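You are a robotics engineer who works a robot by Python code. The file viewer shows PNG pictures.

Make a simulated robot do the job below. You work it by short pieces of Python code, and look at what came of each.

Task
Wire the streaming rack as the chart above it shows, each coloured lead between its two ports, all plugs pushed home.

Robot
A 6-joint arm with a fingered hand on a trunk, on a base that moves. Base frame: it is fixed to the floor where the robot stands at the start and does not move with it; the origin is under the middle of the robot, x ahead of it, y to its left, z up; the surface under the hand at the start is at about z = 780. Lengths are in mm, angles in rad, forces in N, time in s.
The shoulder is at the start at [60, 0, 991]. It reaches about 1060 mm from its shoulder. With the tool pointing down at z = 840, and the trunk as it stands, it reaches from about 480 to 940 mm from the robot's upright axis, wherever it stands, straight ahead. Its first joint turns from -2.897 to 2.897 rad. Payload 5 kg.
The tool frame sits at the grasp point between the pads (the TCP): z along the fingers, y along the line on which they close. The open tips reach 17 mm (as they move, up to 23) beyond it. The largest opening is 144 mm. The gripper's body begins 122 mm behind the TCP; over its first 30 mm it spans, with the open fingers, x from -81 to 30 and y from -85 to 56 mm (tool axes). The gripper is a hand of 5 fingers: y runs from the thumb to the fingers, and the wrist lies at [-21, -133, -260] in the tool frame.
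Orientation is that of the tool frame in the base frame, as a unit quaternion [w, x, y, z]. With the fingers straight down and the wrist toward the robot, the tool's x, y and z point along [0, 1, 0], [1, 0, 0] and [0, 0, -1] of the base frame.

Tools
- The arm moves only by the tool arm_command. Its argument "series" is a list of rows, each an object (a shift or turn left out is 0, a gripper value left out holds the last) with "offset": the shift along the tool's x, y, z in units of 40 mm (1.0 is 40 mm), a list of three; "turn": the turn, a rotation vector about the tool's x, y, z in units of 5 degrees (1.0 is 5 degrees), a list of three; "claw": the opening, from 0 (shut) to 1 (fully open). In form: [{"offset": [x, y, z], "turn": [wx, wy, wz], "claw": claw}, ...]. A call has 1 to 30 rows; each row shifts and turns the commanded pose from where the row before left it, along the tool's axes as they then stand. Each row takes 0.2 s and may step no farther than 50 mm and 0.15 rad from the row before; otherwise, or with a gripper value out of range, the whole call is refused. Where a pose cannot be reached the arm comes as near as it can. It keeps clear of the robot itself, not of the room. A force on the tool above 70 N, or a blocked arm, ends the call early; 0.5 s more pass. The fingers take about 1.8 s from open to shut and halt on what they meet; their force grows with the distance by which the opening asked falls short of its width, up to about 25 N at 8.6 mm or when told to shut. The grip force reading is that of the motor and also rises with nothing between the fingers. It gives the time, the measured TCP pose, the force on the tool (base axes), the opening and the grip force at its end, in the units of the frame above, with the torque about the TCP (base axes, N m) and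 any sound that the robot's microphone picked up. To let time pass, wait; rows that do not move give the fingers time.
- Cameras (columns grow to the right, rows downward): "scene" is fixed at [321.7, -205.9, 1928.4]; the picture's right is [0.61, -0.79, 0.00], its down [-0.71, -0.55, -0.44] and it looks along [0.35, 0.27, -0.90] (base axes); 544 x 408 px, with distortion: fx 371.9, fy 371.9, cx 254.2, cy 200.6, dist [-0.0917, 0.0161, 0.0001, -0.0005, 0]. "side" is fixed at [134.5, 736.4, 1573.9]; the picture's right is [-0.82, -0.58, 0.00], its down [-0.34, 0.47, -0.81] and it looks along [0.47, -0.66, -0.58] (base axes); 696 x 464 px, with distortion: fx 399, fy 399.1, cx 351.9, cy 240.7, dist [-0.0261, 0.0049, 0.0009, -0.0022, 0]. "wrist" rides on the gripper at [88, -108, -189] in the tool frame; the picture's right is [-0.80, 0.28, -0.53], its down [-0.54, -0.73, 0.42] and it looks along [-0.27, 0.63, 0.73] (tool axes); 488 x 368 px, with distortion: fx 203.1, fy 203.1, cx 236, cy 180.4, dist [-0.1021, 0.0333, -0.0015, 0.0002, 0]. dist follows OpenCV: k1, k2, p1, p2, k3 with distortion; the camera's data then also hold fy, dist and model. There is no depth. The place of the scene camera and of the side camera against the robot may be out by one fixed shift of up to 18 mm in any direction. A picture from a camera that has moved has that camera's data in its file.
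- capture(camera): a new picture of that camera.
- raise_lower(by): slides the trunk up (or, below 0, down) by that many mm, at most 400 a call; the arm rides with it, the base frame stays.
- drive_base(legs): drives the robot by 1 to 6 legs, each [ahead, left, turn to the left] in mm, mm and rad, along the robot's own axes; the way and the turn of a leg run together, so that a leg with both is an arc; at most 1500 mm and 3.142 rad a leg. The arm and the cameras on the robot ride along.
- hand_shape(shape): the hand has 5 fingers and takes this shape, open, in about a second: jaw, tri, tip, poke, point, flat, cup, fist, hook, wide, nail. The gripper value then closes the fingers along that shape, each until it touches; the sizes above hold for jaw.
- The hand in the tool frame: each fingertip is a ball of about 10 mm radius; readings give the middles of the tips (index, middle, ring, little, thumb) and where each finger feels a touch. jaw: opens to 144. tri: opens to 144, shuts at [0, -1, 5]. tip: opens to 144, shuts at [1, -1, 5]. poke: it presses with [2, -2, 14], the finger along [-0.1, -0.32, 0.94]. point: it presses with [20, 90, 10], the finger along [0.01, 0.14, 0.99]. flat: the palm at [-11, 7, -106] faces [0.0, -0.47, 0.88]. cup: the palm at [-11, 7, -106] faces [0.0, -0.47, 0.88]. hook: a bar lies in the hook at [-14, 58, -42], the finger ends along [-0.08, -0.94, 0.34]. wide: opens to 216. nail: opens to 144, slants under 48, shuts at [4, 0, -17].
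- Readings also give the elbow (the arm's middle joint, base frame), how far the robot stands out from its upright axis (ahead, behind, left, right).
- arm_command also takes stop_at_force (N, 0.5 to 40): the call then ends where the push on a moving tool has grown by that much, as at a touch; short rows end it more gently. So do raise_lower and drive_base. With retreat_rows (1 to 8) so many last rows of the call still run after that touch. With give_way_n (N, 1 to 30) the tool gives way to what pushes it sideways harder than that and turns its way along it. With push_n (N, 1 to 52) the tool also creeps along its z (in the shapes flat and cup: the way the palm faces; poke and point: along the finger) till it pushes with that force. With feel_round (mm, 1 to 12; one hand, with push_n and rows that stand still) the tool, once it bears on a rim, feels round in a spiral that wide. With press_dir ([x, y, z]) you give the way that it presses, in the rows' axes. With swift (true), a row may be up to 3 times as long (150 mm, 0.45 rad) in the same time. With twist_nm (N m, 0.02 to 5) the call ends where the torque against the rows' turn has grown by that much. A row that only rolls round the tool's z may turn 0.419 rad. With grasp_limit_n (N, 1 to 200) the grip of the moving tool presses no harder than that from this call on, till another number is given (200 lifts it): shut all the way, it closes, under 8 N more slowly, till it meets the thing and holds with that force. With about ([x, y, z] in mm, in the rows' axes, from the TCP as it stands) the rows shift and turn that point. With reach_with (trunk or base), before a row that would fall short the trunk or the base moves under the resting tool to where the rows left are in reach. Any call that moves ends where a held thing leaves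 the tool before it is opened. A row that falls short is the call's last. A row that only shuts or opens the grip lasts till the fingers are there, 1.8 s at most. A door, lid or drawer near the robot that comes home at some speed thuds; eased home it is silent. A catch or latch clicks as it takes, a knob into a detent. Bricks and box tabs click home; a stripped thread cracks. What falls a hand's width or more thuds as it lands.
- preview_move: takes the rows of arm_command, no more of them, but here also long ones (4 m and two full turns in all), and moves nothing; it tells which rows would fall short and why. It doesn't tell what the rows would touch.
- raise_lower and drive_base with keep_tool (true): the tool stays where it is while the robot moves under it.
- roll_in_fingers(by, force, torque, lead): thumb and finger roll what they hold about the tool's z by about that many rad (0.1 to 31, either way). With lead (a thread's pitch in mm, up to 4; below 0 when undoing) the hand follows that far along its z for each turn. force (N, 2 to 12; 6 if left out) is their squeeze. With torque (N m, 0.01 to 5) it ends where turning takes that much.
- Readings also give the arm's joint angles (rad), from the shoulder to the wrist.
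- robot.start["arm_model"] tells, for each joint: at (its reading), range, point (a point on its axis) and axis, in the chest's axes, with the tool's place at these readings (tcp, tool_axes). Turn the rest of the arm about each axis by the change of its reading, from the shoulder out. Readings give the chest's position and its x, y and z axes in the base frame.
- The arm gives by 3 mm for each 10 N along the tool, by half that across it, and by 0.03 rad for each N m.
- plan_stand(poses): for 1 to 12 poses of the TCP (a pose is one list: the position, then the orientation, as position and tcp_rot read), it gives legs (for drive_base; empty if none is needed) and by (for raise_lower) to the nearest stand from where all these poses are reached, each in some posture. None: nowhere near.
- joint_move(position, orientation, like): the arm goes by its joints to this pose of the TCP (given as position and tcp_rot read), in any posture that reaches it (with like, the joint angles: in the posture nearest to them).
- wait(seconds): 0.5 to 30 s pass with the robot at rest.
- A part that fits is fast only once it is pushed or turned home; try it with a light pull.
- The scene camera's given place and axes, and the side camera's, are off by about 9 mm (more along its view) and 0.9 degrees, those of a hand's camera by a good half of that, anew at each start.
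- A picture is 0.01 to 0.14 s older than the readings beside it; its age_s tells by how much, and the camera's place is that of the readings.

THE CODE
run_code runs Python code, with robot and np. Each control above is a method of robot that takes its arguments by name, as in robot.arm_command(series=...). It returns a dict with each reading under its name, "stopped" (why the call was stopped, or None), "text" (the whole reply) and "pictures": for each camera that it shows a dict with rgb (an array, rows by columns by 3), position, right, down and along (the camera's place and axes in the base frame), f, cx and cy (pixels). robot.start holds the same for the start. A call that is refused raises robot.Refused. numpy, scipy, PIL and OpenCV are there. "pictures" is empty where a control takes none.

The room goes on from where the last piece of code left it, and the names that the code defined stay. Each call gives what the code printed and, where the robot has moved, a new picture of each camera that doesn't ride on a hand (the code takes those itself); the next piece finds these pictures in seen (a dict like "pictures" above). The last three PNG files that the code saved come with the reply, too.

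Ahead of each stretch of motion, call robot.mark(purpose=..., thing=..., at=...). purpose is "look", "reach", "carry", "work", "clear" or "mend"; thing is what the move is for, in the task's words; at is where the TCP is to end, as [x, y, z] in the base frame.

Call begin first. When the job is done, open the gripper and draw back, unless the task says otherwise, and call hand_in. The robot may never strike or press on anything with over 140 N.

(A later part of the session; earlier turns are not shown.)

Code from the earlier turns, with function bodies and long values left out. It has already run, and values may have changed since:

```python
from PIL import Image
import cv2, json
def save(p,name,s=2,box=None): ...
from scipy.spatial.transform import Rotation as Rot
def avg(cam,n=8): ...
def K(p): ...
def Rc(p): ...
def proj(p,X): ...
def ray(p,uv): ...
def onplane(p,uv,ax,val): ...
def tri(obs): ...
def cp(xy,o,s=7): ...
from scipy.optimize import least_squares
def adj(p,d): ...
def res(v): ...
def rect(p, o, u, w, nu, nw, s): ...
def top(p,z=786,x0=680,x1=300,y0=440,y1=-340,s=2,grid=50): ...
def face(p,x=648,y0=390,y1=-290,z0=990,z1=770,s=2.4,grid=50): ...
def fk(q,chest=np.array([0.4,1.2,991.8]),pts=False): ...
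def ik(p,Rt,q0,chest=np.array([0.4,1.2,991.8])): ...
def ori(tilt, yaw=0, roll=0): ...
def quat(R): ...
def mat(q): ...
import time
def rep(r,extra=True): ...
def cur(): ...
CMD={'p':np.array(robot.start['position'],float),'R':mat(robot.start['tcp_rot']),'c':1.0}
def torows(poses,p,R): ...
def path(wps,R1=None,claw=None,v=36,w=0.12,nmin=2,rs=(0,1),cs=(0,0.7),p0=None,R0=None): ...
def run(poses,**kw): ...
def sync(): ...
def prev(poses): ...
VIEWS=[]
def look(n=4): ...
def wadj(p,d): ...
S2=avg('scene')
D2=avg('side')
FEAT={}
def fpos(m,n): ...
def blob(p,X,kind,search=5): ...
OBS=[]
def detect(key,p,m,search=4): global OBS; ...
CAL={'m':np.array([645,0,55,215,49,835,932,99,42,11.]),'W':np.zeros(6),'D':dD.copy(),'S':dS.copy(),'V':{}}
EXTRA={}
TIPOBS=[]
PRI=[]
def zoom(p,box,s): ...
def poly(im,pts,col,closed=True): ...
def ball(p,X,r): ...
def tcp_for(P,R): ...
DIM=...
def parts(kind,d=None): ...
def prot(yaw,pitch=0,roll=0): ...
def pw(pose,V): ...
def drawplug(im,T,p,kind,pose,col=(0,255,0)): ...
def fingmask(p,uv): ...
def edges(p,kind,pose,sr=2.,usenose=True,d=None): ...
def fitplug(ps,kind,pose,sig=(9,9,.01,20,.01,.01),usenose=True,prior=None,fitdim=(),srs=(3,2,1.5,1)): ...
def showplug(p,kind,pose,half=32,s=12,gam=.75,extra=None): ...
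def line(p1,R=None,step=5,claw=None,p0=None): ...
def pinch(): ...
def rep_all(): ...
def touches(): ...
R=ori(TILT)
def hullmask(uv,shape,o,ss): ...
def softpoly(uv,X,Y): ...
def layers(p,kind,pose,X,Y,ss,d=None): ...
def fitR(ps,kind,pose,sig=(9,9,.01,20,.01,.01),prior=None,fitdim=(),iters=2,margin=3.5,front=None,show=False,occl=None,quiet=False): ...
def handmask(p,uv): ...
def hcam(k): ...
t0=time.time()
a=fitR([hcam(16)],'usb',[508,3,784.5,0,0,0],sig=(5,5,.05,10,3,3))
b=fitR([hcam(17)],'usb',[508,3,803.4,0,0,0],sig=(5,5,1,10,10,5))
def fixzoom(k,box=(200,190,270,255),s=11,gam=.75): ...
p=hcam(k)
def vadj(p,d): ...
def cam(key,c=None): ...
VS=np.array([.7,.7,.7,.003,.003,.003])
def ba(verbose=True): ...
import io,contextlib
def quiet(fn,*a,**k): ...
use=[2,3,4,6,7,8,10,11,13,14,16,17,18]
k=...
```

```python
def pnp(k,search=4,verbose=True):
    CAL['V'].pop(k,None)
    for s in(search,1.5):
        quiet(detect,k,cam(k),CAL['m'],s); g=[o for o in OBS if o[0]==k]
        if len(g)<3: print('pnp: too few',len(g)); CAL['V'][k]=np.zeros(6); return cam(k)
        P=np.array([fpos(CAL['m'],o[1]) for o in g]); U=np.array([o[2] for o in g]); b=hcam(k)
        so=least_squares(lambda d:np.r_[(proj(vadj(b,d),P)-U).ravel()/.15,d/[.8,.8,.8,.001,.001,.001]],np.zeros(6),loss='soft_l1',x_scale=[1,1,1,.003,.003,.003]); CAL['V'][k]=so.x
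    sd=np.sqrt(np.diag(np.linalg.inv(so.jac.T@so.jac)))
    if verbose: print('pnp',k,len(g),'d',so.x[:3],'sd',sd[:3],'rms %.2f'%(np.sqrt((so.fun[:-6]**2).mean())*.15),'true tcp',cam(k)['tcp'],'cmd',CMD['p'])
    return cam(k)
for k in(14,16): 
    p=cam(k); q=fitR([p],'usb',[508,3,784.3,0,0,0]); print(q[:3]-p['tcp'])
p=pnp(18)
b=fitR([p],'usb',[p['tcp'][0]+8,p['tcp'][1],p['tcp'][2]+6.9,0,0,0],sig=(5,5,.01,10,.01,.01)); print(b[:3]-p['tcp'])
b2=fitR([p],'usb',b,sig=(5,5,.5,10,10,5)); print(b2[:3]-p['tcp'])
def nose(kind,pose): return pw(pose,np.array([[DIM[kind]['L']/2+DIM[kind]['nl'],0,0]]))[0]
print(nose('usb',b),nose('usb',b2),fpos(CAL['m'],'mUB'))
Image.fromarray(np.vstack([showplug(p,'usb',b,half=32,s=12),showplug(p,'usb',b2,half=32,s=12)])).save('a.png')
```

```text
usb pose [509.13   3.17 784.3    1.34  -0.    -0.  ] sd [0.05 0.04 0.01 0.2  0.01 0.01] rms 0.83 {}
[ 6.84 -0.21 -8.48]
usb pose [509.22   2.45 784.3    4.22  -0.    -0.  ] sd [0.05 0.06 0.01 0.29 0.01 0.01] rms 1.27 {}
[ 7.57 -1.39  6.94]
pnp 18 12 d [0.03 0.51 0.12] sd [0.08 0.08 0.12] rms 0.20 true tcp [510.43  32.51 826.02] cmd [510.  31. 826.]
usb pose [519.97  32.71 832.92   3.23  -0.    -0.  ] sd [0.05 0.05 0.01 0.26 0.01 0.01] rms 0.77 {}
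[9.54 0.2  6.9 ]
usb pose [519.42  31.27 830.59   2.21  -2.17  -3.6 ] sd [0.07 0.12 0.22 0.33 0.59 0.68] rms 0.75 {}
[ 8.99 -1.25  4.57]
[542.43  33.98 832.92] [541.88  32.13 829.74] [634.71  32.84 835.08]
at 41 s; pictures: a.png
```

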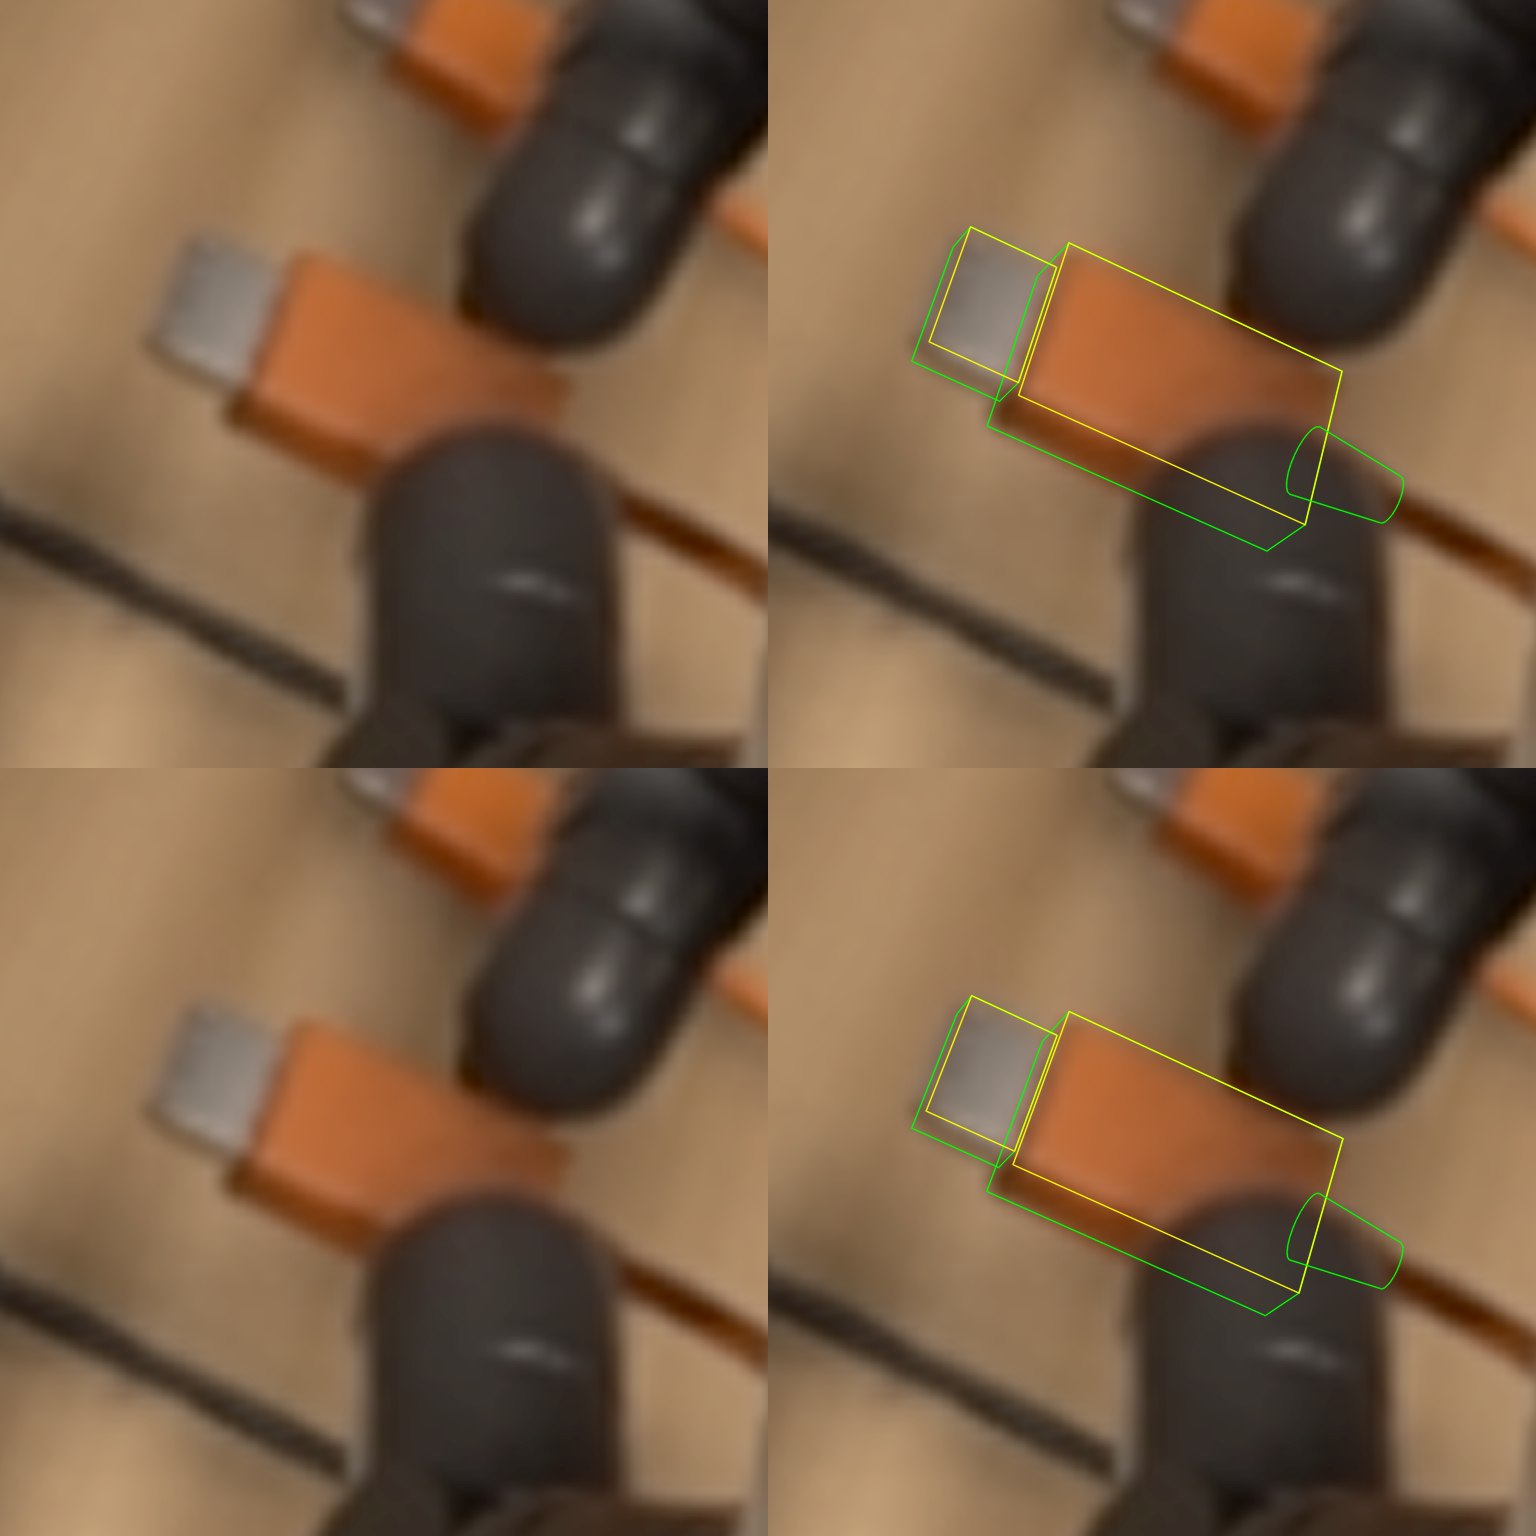

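```python
def aim(p,nose_w,yaw,pitch=0,roll=0):
    # p: corrected view; returns nose in tool frame and wanted tool rotation
    nt=p['R'].T@(np.array(nose_w)-p['tcp']); Rw=prot(np.degrees(CAL['m'][1]))@prot(yaw,pitch,roll).T@p['R']; return nt,Rw
p=cam(18); CMD['p'],CMD['R']=p['tcp'].copy(),p['R'].copy()
nt,Rw=aim(p,p['tcp']+[31.6,.2,4.9],2.)
port=fpos(CAL['m'],'mUB'); T0=port-Rw@nt; print(T0)
robot.mark(purpose='carry',thing='orange lead, first plug to MINI PC USB B',at=list(T0))
r=run(path([T0-[7,0,0]],Rw,v=25))
look(); k=len(VIEWS)-1; save(VIEWS[k],'w.png',3)
Image.fromarray(np.hstack([fixzoom(18),fixzoom(k)])).save('a.png')
```

```text
[603.12  33.89 830.18]
t 42.8 p [596.8, 32.8, 828.3] F [-0.5, -0.1, -0.4] T [0.01, -0.01, 0.0] open 8.5 grip 8.8 stop None
  > touch: [[-0.9, 6.2, -8.3], -, -, -, [-1.9, -7.4, -6.2]]
  > joints allow a turn about the tool's z of: [2.094, -5.411]
   meas-cmd [ 0.68 -1.09 -1.88] deg [0.39 0.33 0.14] tips [5.0, 15.3, -16.1] [3.1, -16.3, -16.8]
view 19
at 43 s; pictures: scene, side, w.png, a.png
```

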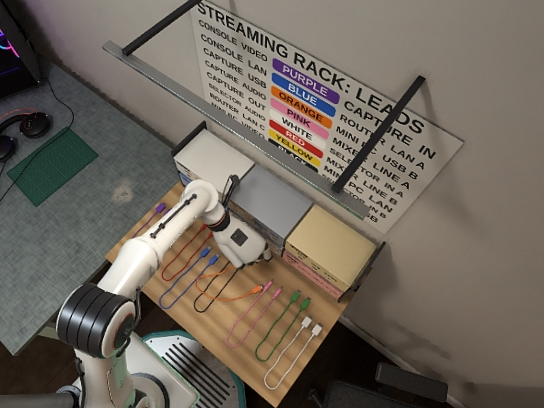

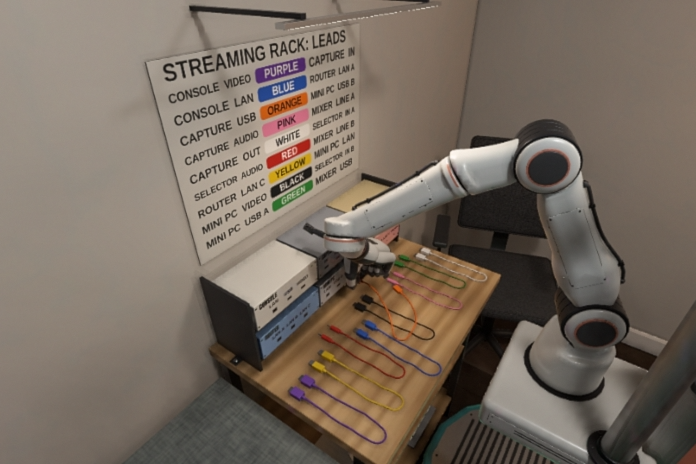

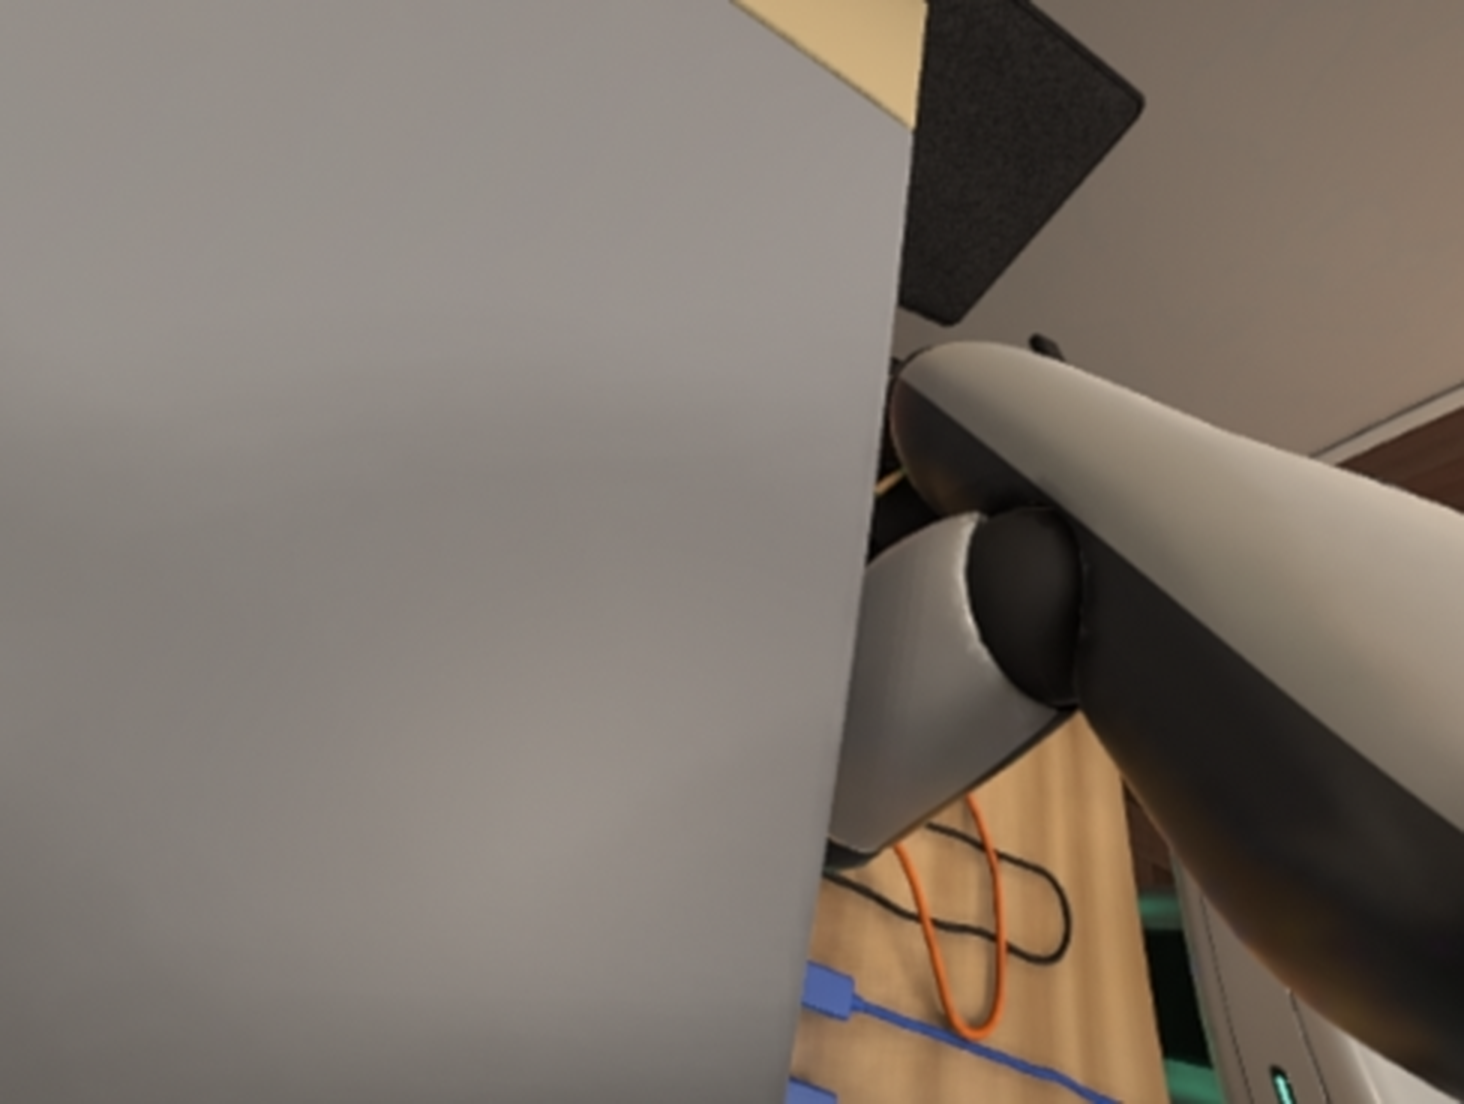

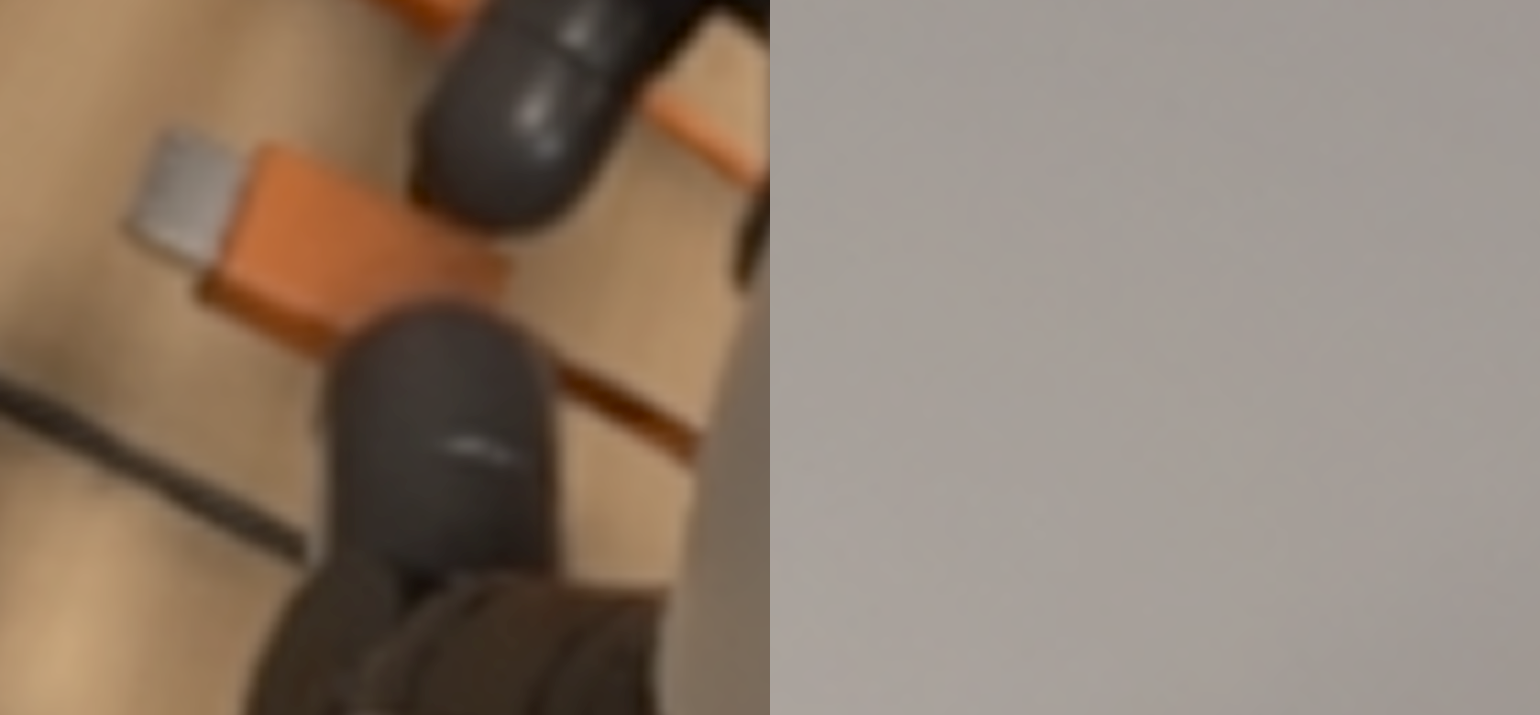

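```python
robot.mark(purpose='work',thing='orange lead, first plug into MINI PC USB B',at=list(T0+[9,0,0]))
def blend(w=.6):
    p,R=cur(); CMD['p']=CMD['p']+w*(p-CMD['p']); CMD['R']=R
blend()
a=line(T0-[3,0,0],Rw,step=4); r=run(a+[(T0+[d,0,0],Rw,None) for d in np.arange(-1.5,10.1,1.5)],stop_at_force=3); touches(); print('depth',cur()[0]-T0)
D=avg('side',6); save(D,'b.png',14,(320,245,400,315))
```

```text
t 44.7 p [605.9, 33.9, 830.9] F [-0.1, -0.4, 0.7] T [0.01, -0.01, -0.02] open 8.4 grip 16.7 stop stopped in row 7: the force on the tool changed by as much as was asked; the commanded pose now lies on the row's line, as far along as the tool got
  > touch: [[-1.5, 6.2, -8.3], -, -, -, [-2.1, -9.5, -7.7]]
  > joints allow a turn about the tool's z of: [2.094, -5.411]
  > stopped in row 7: the force on the tool changed by as much as was asked; the commanded pose now lies on the row's line, as far along as the tool got
   meas-cmd [-6.22  0.01  0.72] deg [-0.21 -0.46  0.34] tips [3.4, 14.1, -16.0] [2.3, -17.0, -17.5]
touch world [[603.0, 27.9, 839.0], None, None, None, [603.2, 43.6, 838.1]]
depth [2.78 0.01 0.72]
at 45 s; pictures: scene, side, b.png
```

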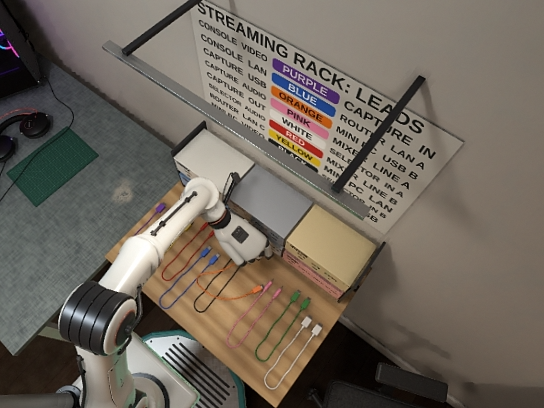

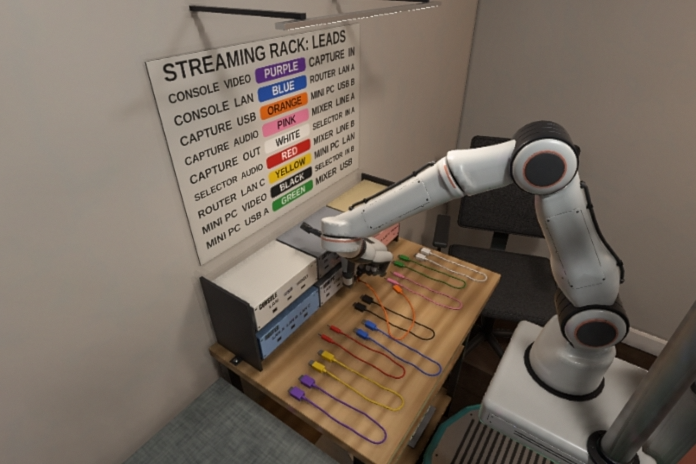

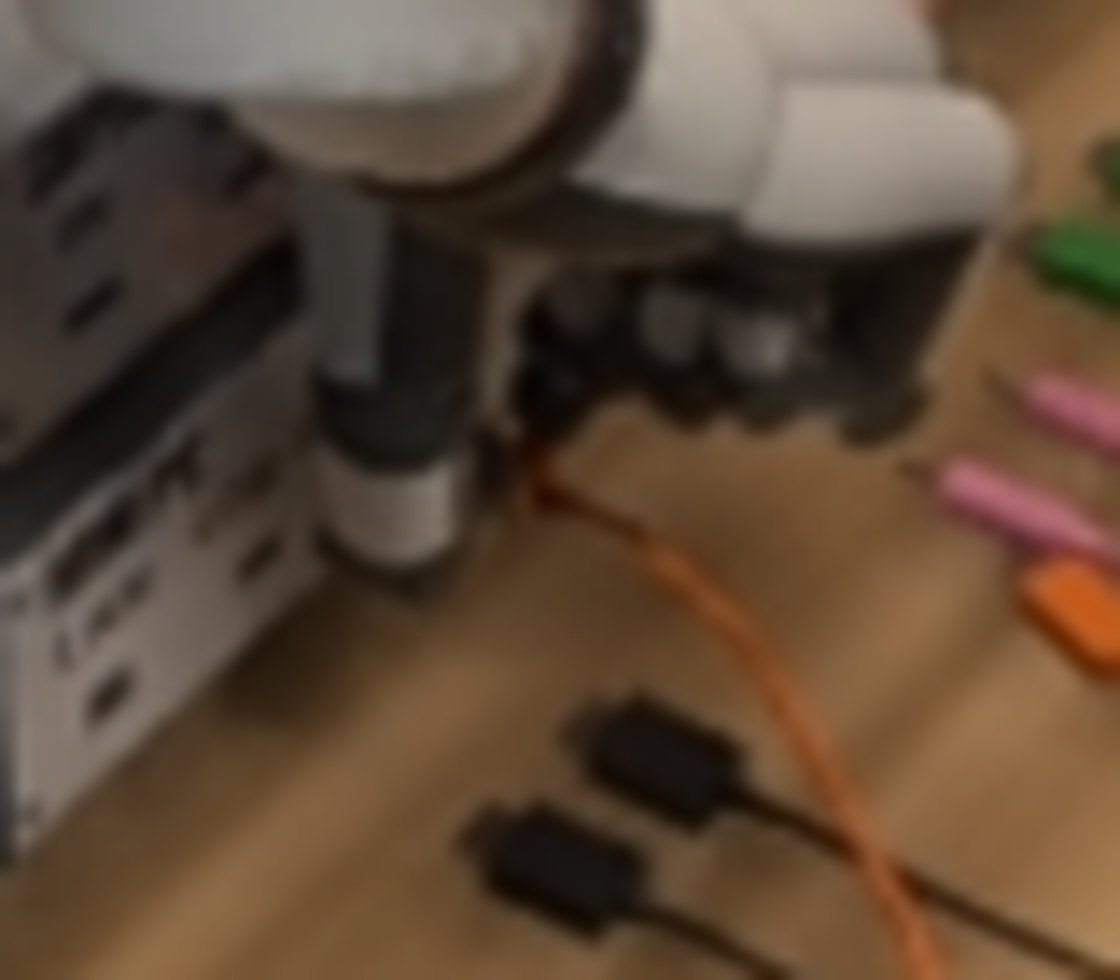

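```python
sync(); fwd=list(CMD['R'].T@np.array([1.,0,0]))
r=run([(CMD['p'],CMD['R'],None)]*5,push_n=6,press_dir=fwd); touches(); print('depth',cur()[0]-T0)
```

```text
t 46.2 p [607.1, 33.0, 829.5] F [-4.0, -0.6, -0.2] T [0.02, -0.04, 0.0] open 8.3 grip 20.0 stop None
  > mean force: [-2.97, 0.09, 0.13]
  > touch: [[-1.9, 8.1, -7.1], -, -, -, [-2.7, -7.7, -6.3]]
  > joints allow a turn about the tool's z of: [2.094, -5.411]
   meas-cmd [ 1.2 -0.9 -1.4] deg [ 0.01  0.24 -0.11] tips [3.4, 14.1, -16.0] [3.3, -15.4, -16.8]
touch world [[603.9, 25.1, 836.4], None, None, None, [603.9, 40.9, 835.3]]
depth [ 3.98 -0.89 -0.68]
at 46 s; pictures: scene, side
```

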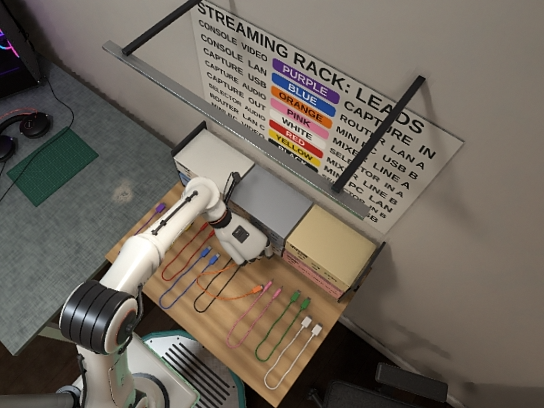

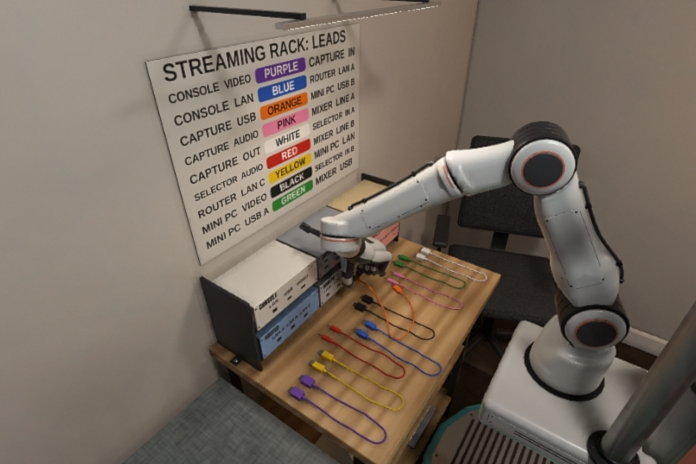

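```python
sync()
r=run([(CMD['p'],CMD['R'],None)]*7,push_n=11,press_dir=fwd); touches(); print('depth',cur()[0]-T0)
D=avg('side',6); save(D,'b.png',14,(320,245,400,315))
```

```text
t 48.1 p [612.4, 33.2, 829.9] F [-4.4, 0.0, -0.2] T [0.01, 0.0, -0.01] open 8.3 grip 20.3 stop None
  > mean force: [-6.56, -0.48, 0.22]
  > touch: [[-1.7, 7.9, -6.3], -, -, -, [-3.2, -8.0, -5.4]]
  > joints allow a turn about the tool's z of: [2.094, -5.411]
   meas-cmd [5.3 0.2 0.4] deg [ 0.   -0.12 -0.12] tips [3.4, 14.1, -16.0] [3.3, -15.4, -16.8]
touch world [[609.5, 25.5, 836.0], None, None, None, [608.9, 41.4, 834.7]]
depth [ 9.28 -0.69 -0.28]
at 48 s; pictures: scene, side, b.png
```

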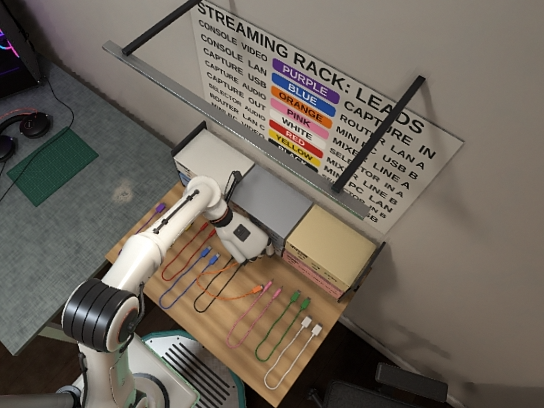

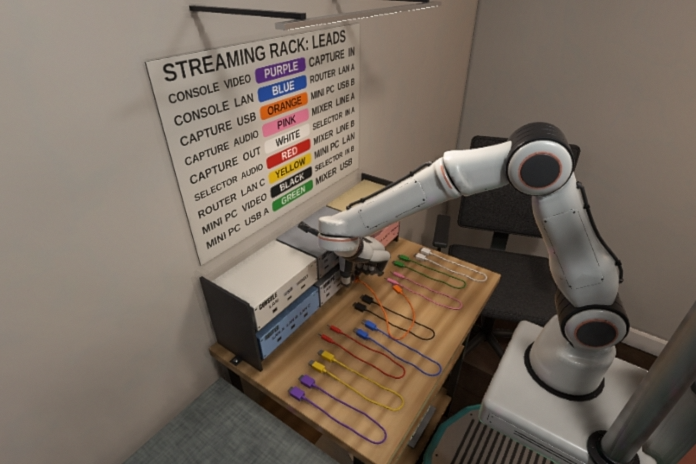

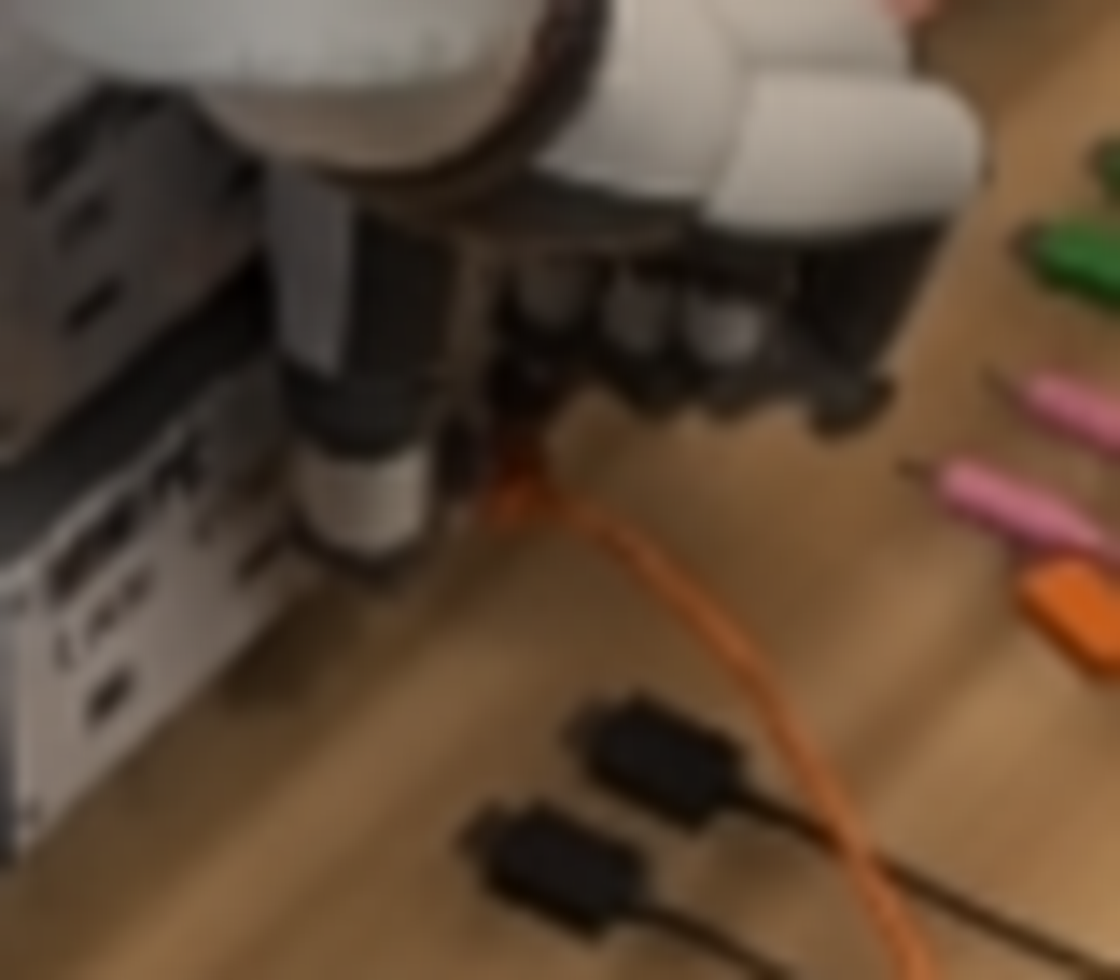

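```python
sync()
r=run([(CMD['p'],CMD['R'],None)]*5,push_n=11,press_dir=fwd); touches(); print('depth',cur()[0]-T0)
D=avg('side',6); save(D,'b.png',14,(320,245,400,315))
```

```text
t 49.5 p [617.7, 33.7, 829.3] F [-3.5, -1.6, 0.5] T [0.04, -0.06, 0.06] open 7.8 grip 19.4 stop None
  > mean force: [-4.76, -0.19, 0.51]
  > touch: [[-2.0, 8.0, -8.4], -, -, -, [-2.5, -8.4, -6.7]]
  > joints allow a turn about the tool's z of: [2.094, -5.411]
   meas-cmd [ 5.3  0.5 -0.6] deg [0.01 0.24 0.  ] tips [3.8, 13.8, -15.9] [3.3, -15.4, -16.8]
touch world [[614.3, 25.9, 837.5], None, None, None, [614.7, 42.3, 835.5]]
depth [14.58 -0.19 -0.88]
at 50 s; pictures: scene, side, b.png
```

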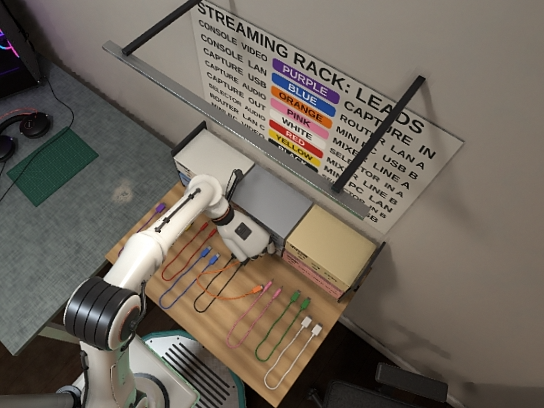

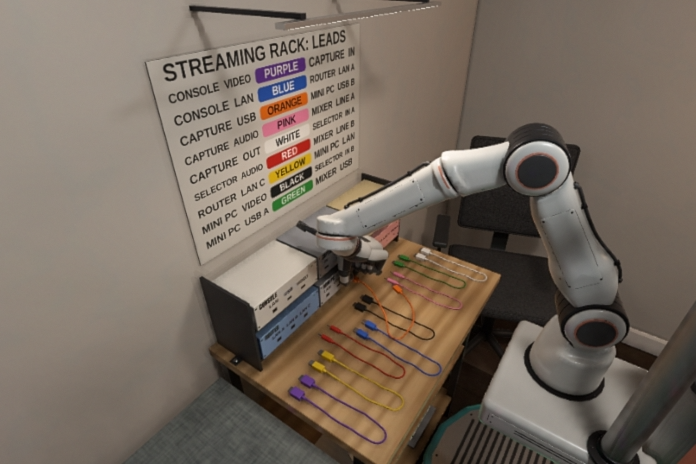

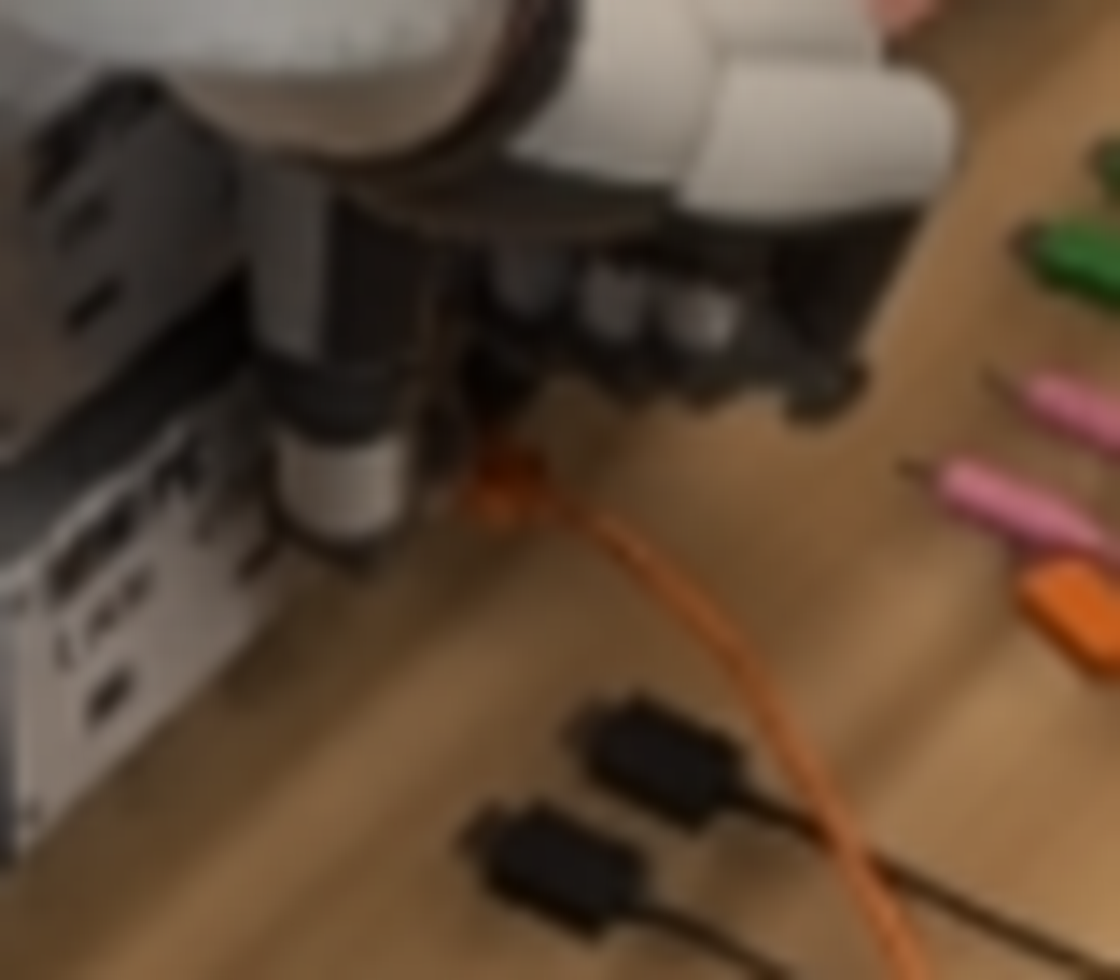

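```python
def fcam(p,key): return adj(p,CAL[key])
Dp=fcam(avg('side',16),'D'); port=fpos(CAL['m'],'mUB')
ims=[]
for dep in(None,0,3,8.5):
    im,T=zoom(Dp,(345,268,375,292),26); im=(255*(im/255.)**.55).astype(np.uint8)
    if dep is not None: drawplug(im,T,Dp,'usb',[port[0]-22.5+dep,port[1],port[2],0,0,0])
    ims.append(im)
Image.fromarray(np.vstack([np.hstack(ims[:2]),np.hstack(ims[2:])])).save('a.png')
Sp=fcam(avg('scene',8),'S'); im,T=zoom(Sp,(200,215,300,315),12); drawplug(im,T,Sp,'usb',[port[0]-22.5,port[1],port[2],0,0,0]); Image.fromarray(im).save('b.png')
```

```text
at 50 s; pictures: a.png, b.png
```

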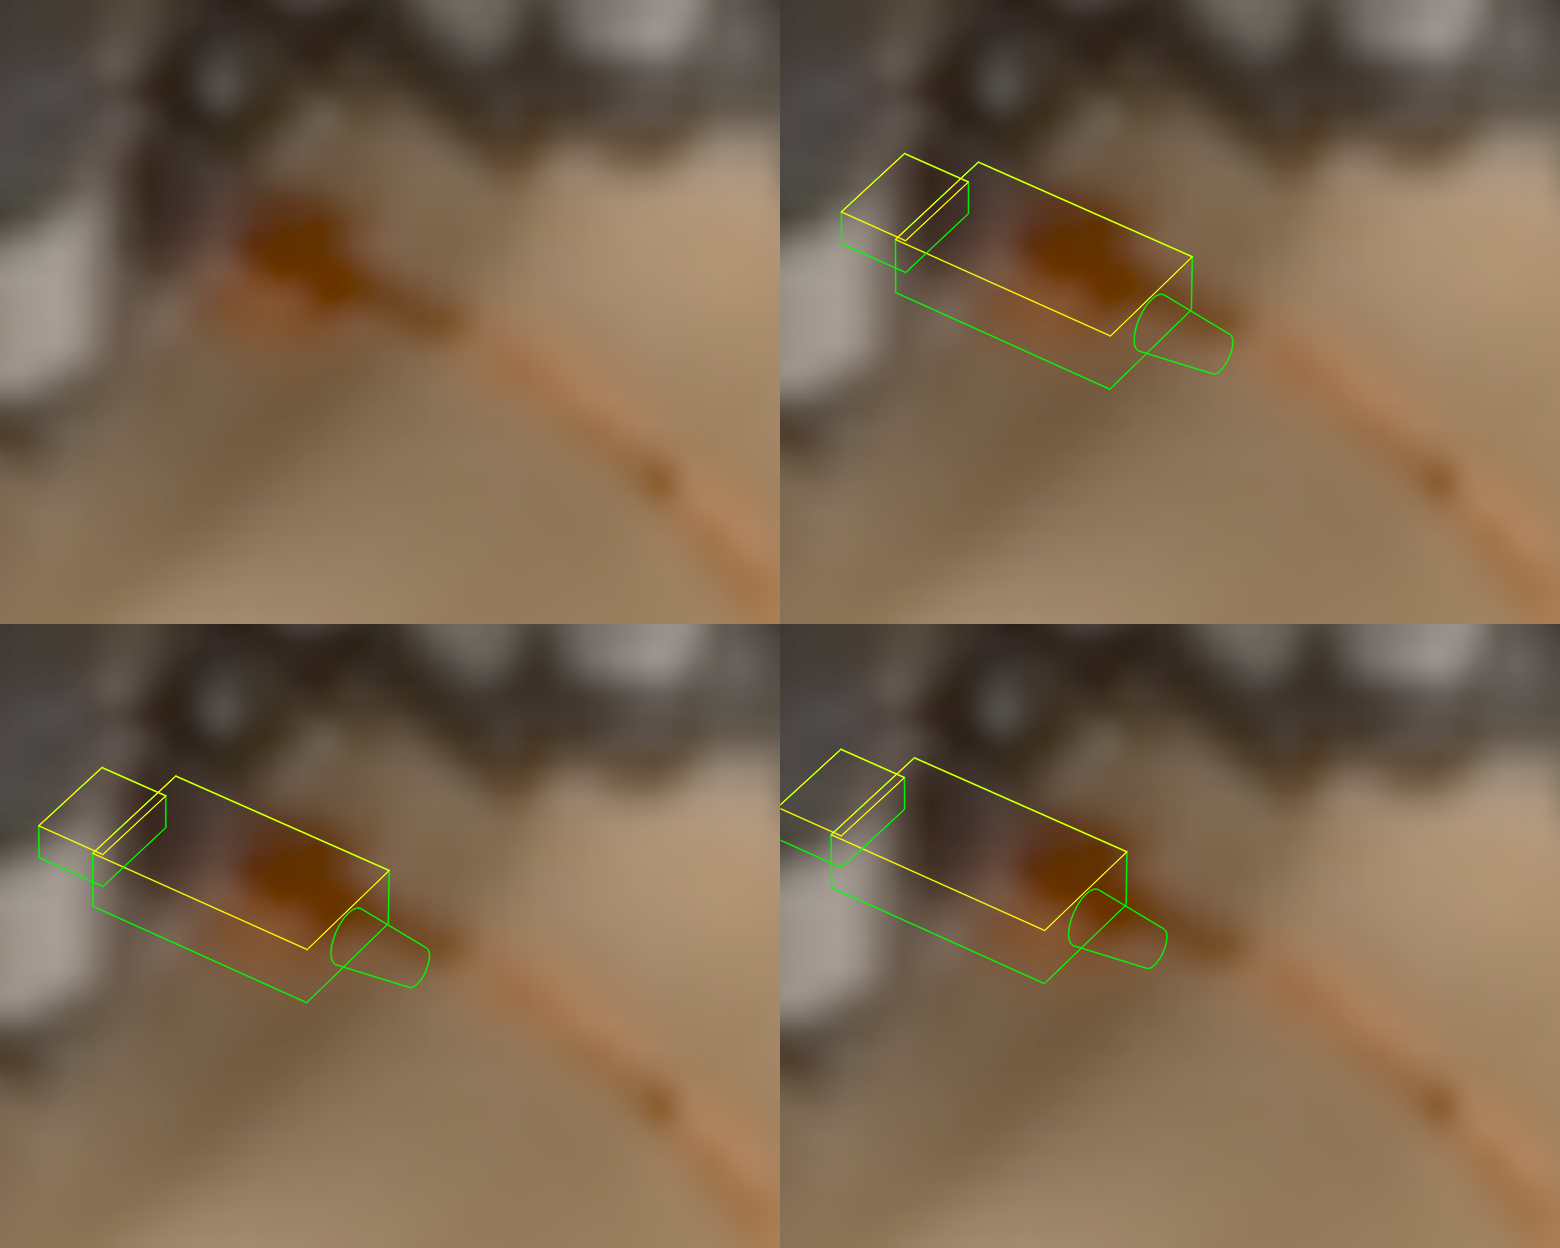

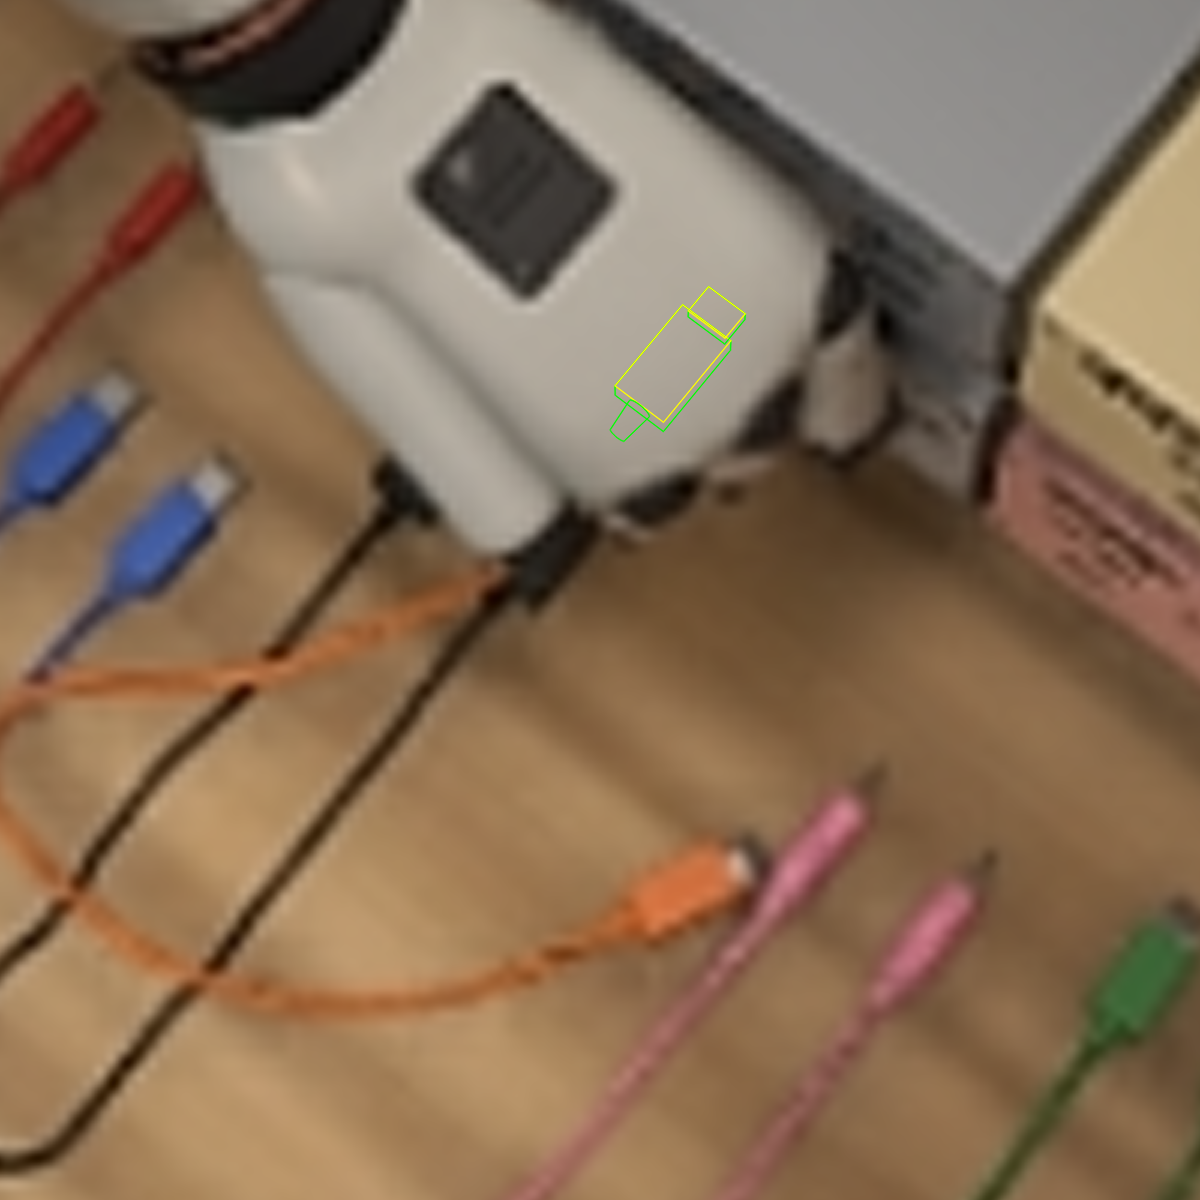

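```python
sync(); Rw0=Rw; pz=T0.copy()
ps=[(CMD['p']+[-1,0,0],Rw,20/140),(CMD['p']+[-3,0,0],Rw,21/140)]
ps+=path([[592,pz[1]-.5,pz[2]-2.5]],Rw,v=12,p0=ps[-1][0],R0=Rw)
ps+=[(ps[-1][0],Rw,0.)]
r=run(ps,grasp_limit_n=6); touches()
D=avg('side',6); save(D,'b.png',14,(320,245,400,315))
```

```text
t 53.0 p [593.4, 33.7, 829.1] F [-0.3, -0.5, -0.3] T [0.04, 0.04, -0.01] open 0.1 grip 6.3 stop None
  > joints allow a turn about the tool's z of: [2.094, -1.571]
   meas-cmd [1.4  0.31 1.42] deg [ 0.18 -0.01 -0.21] tips [6.2, 5.7, -16.8] [3.3, -12.4, -19.0]
at 53 s; pictures: scene, side, b.png
```

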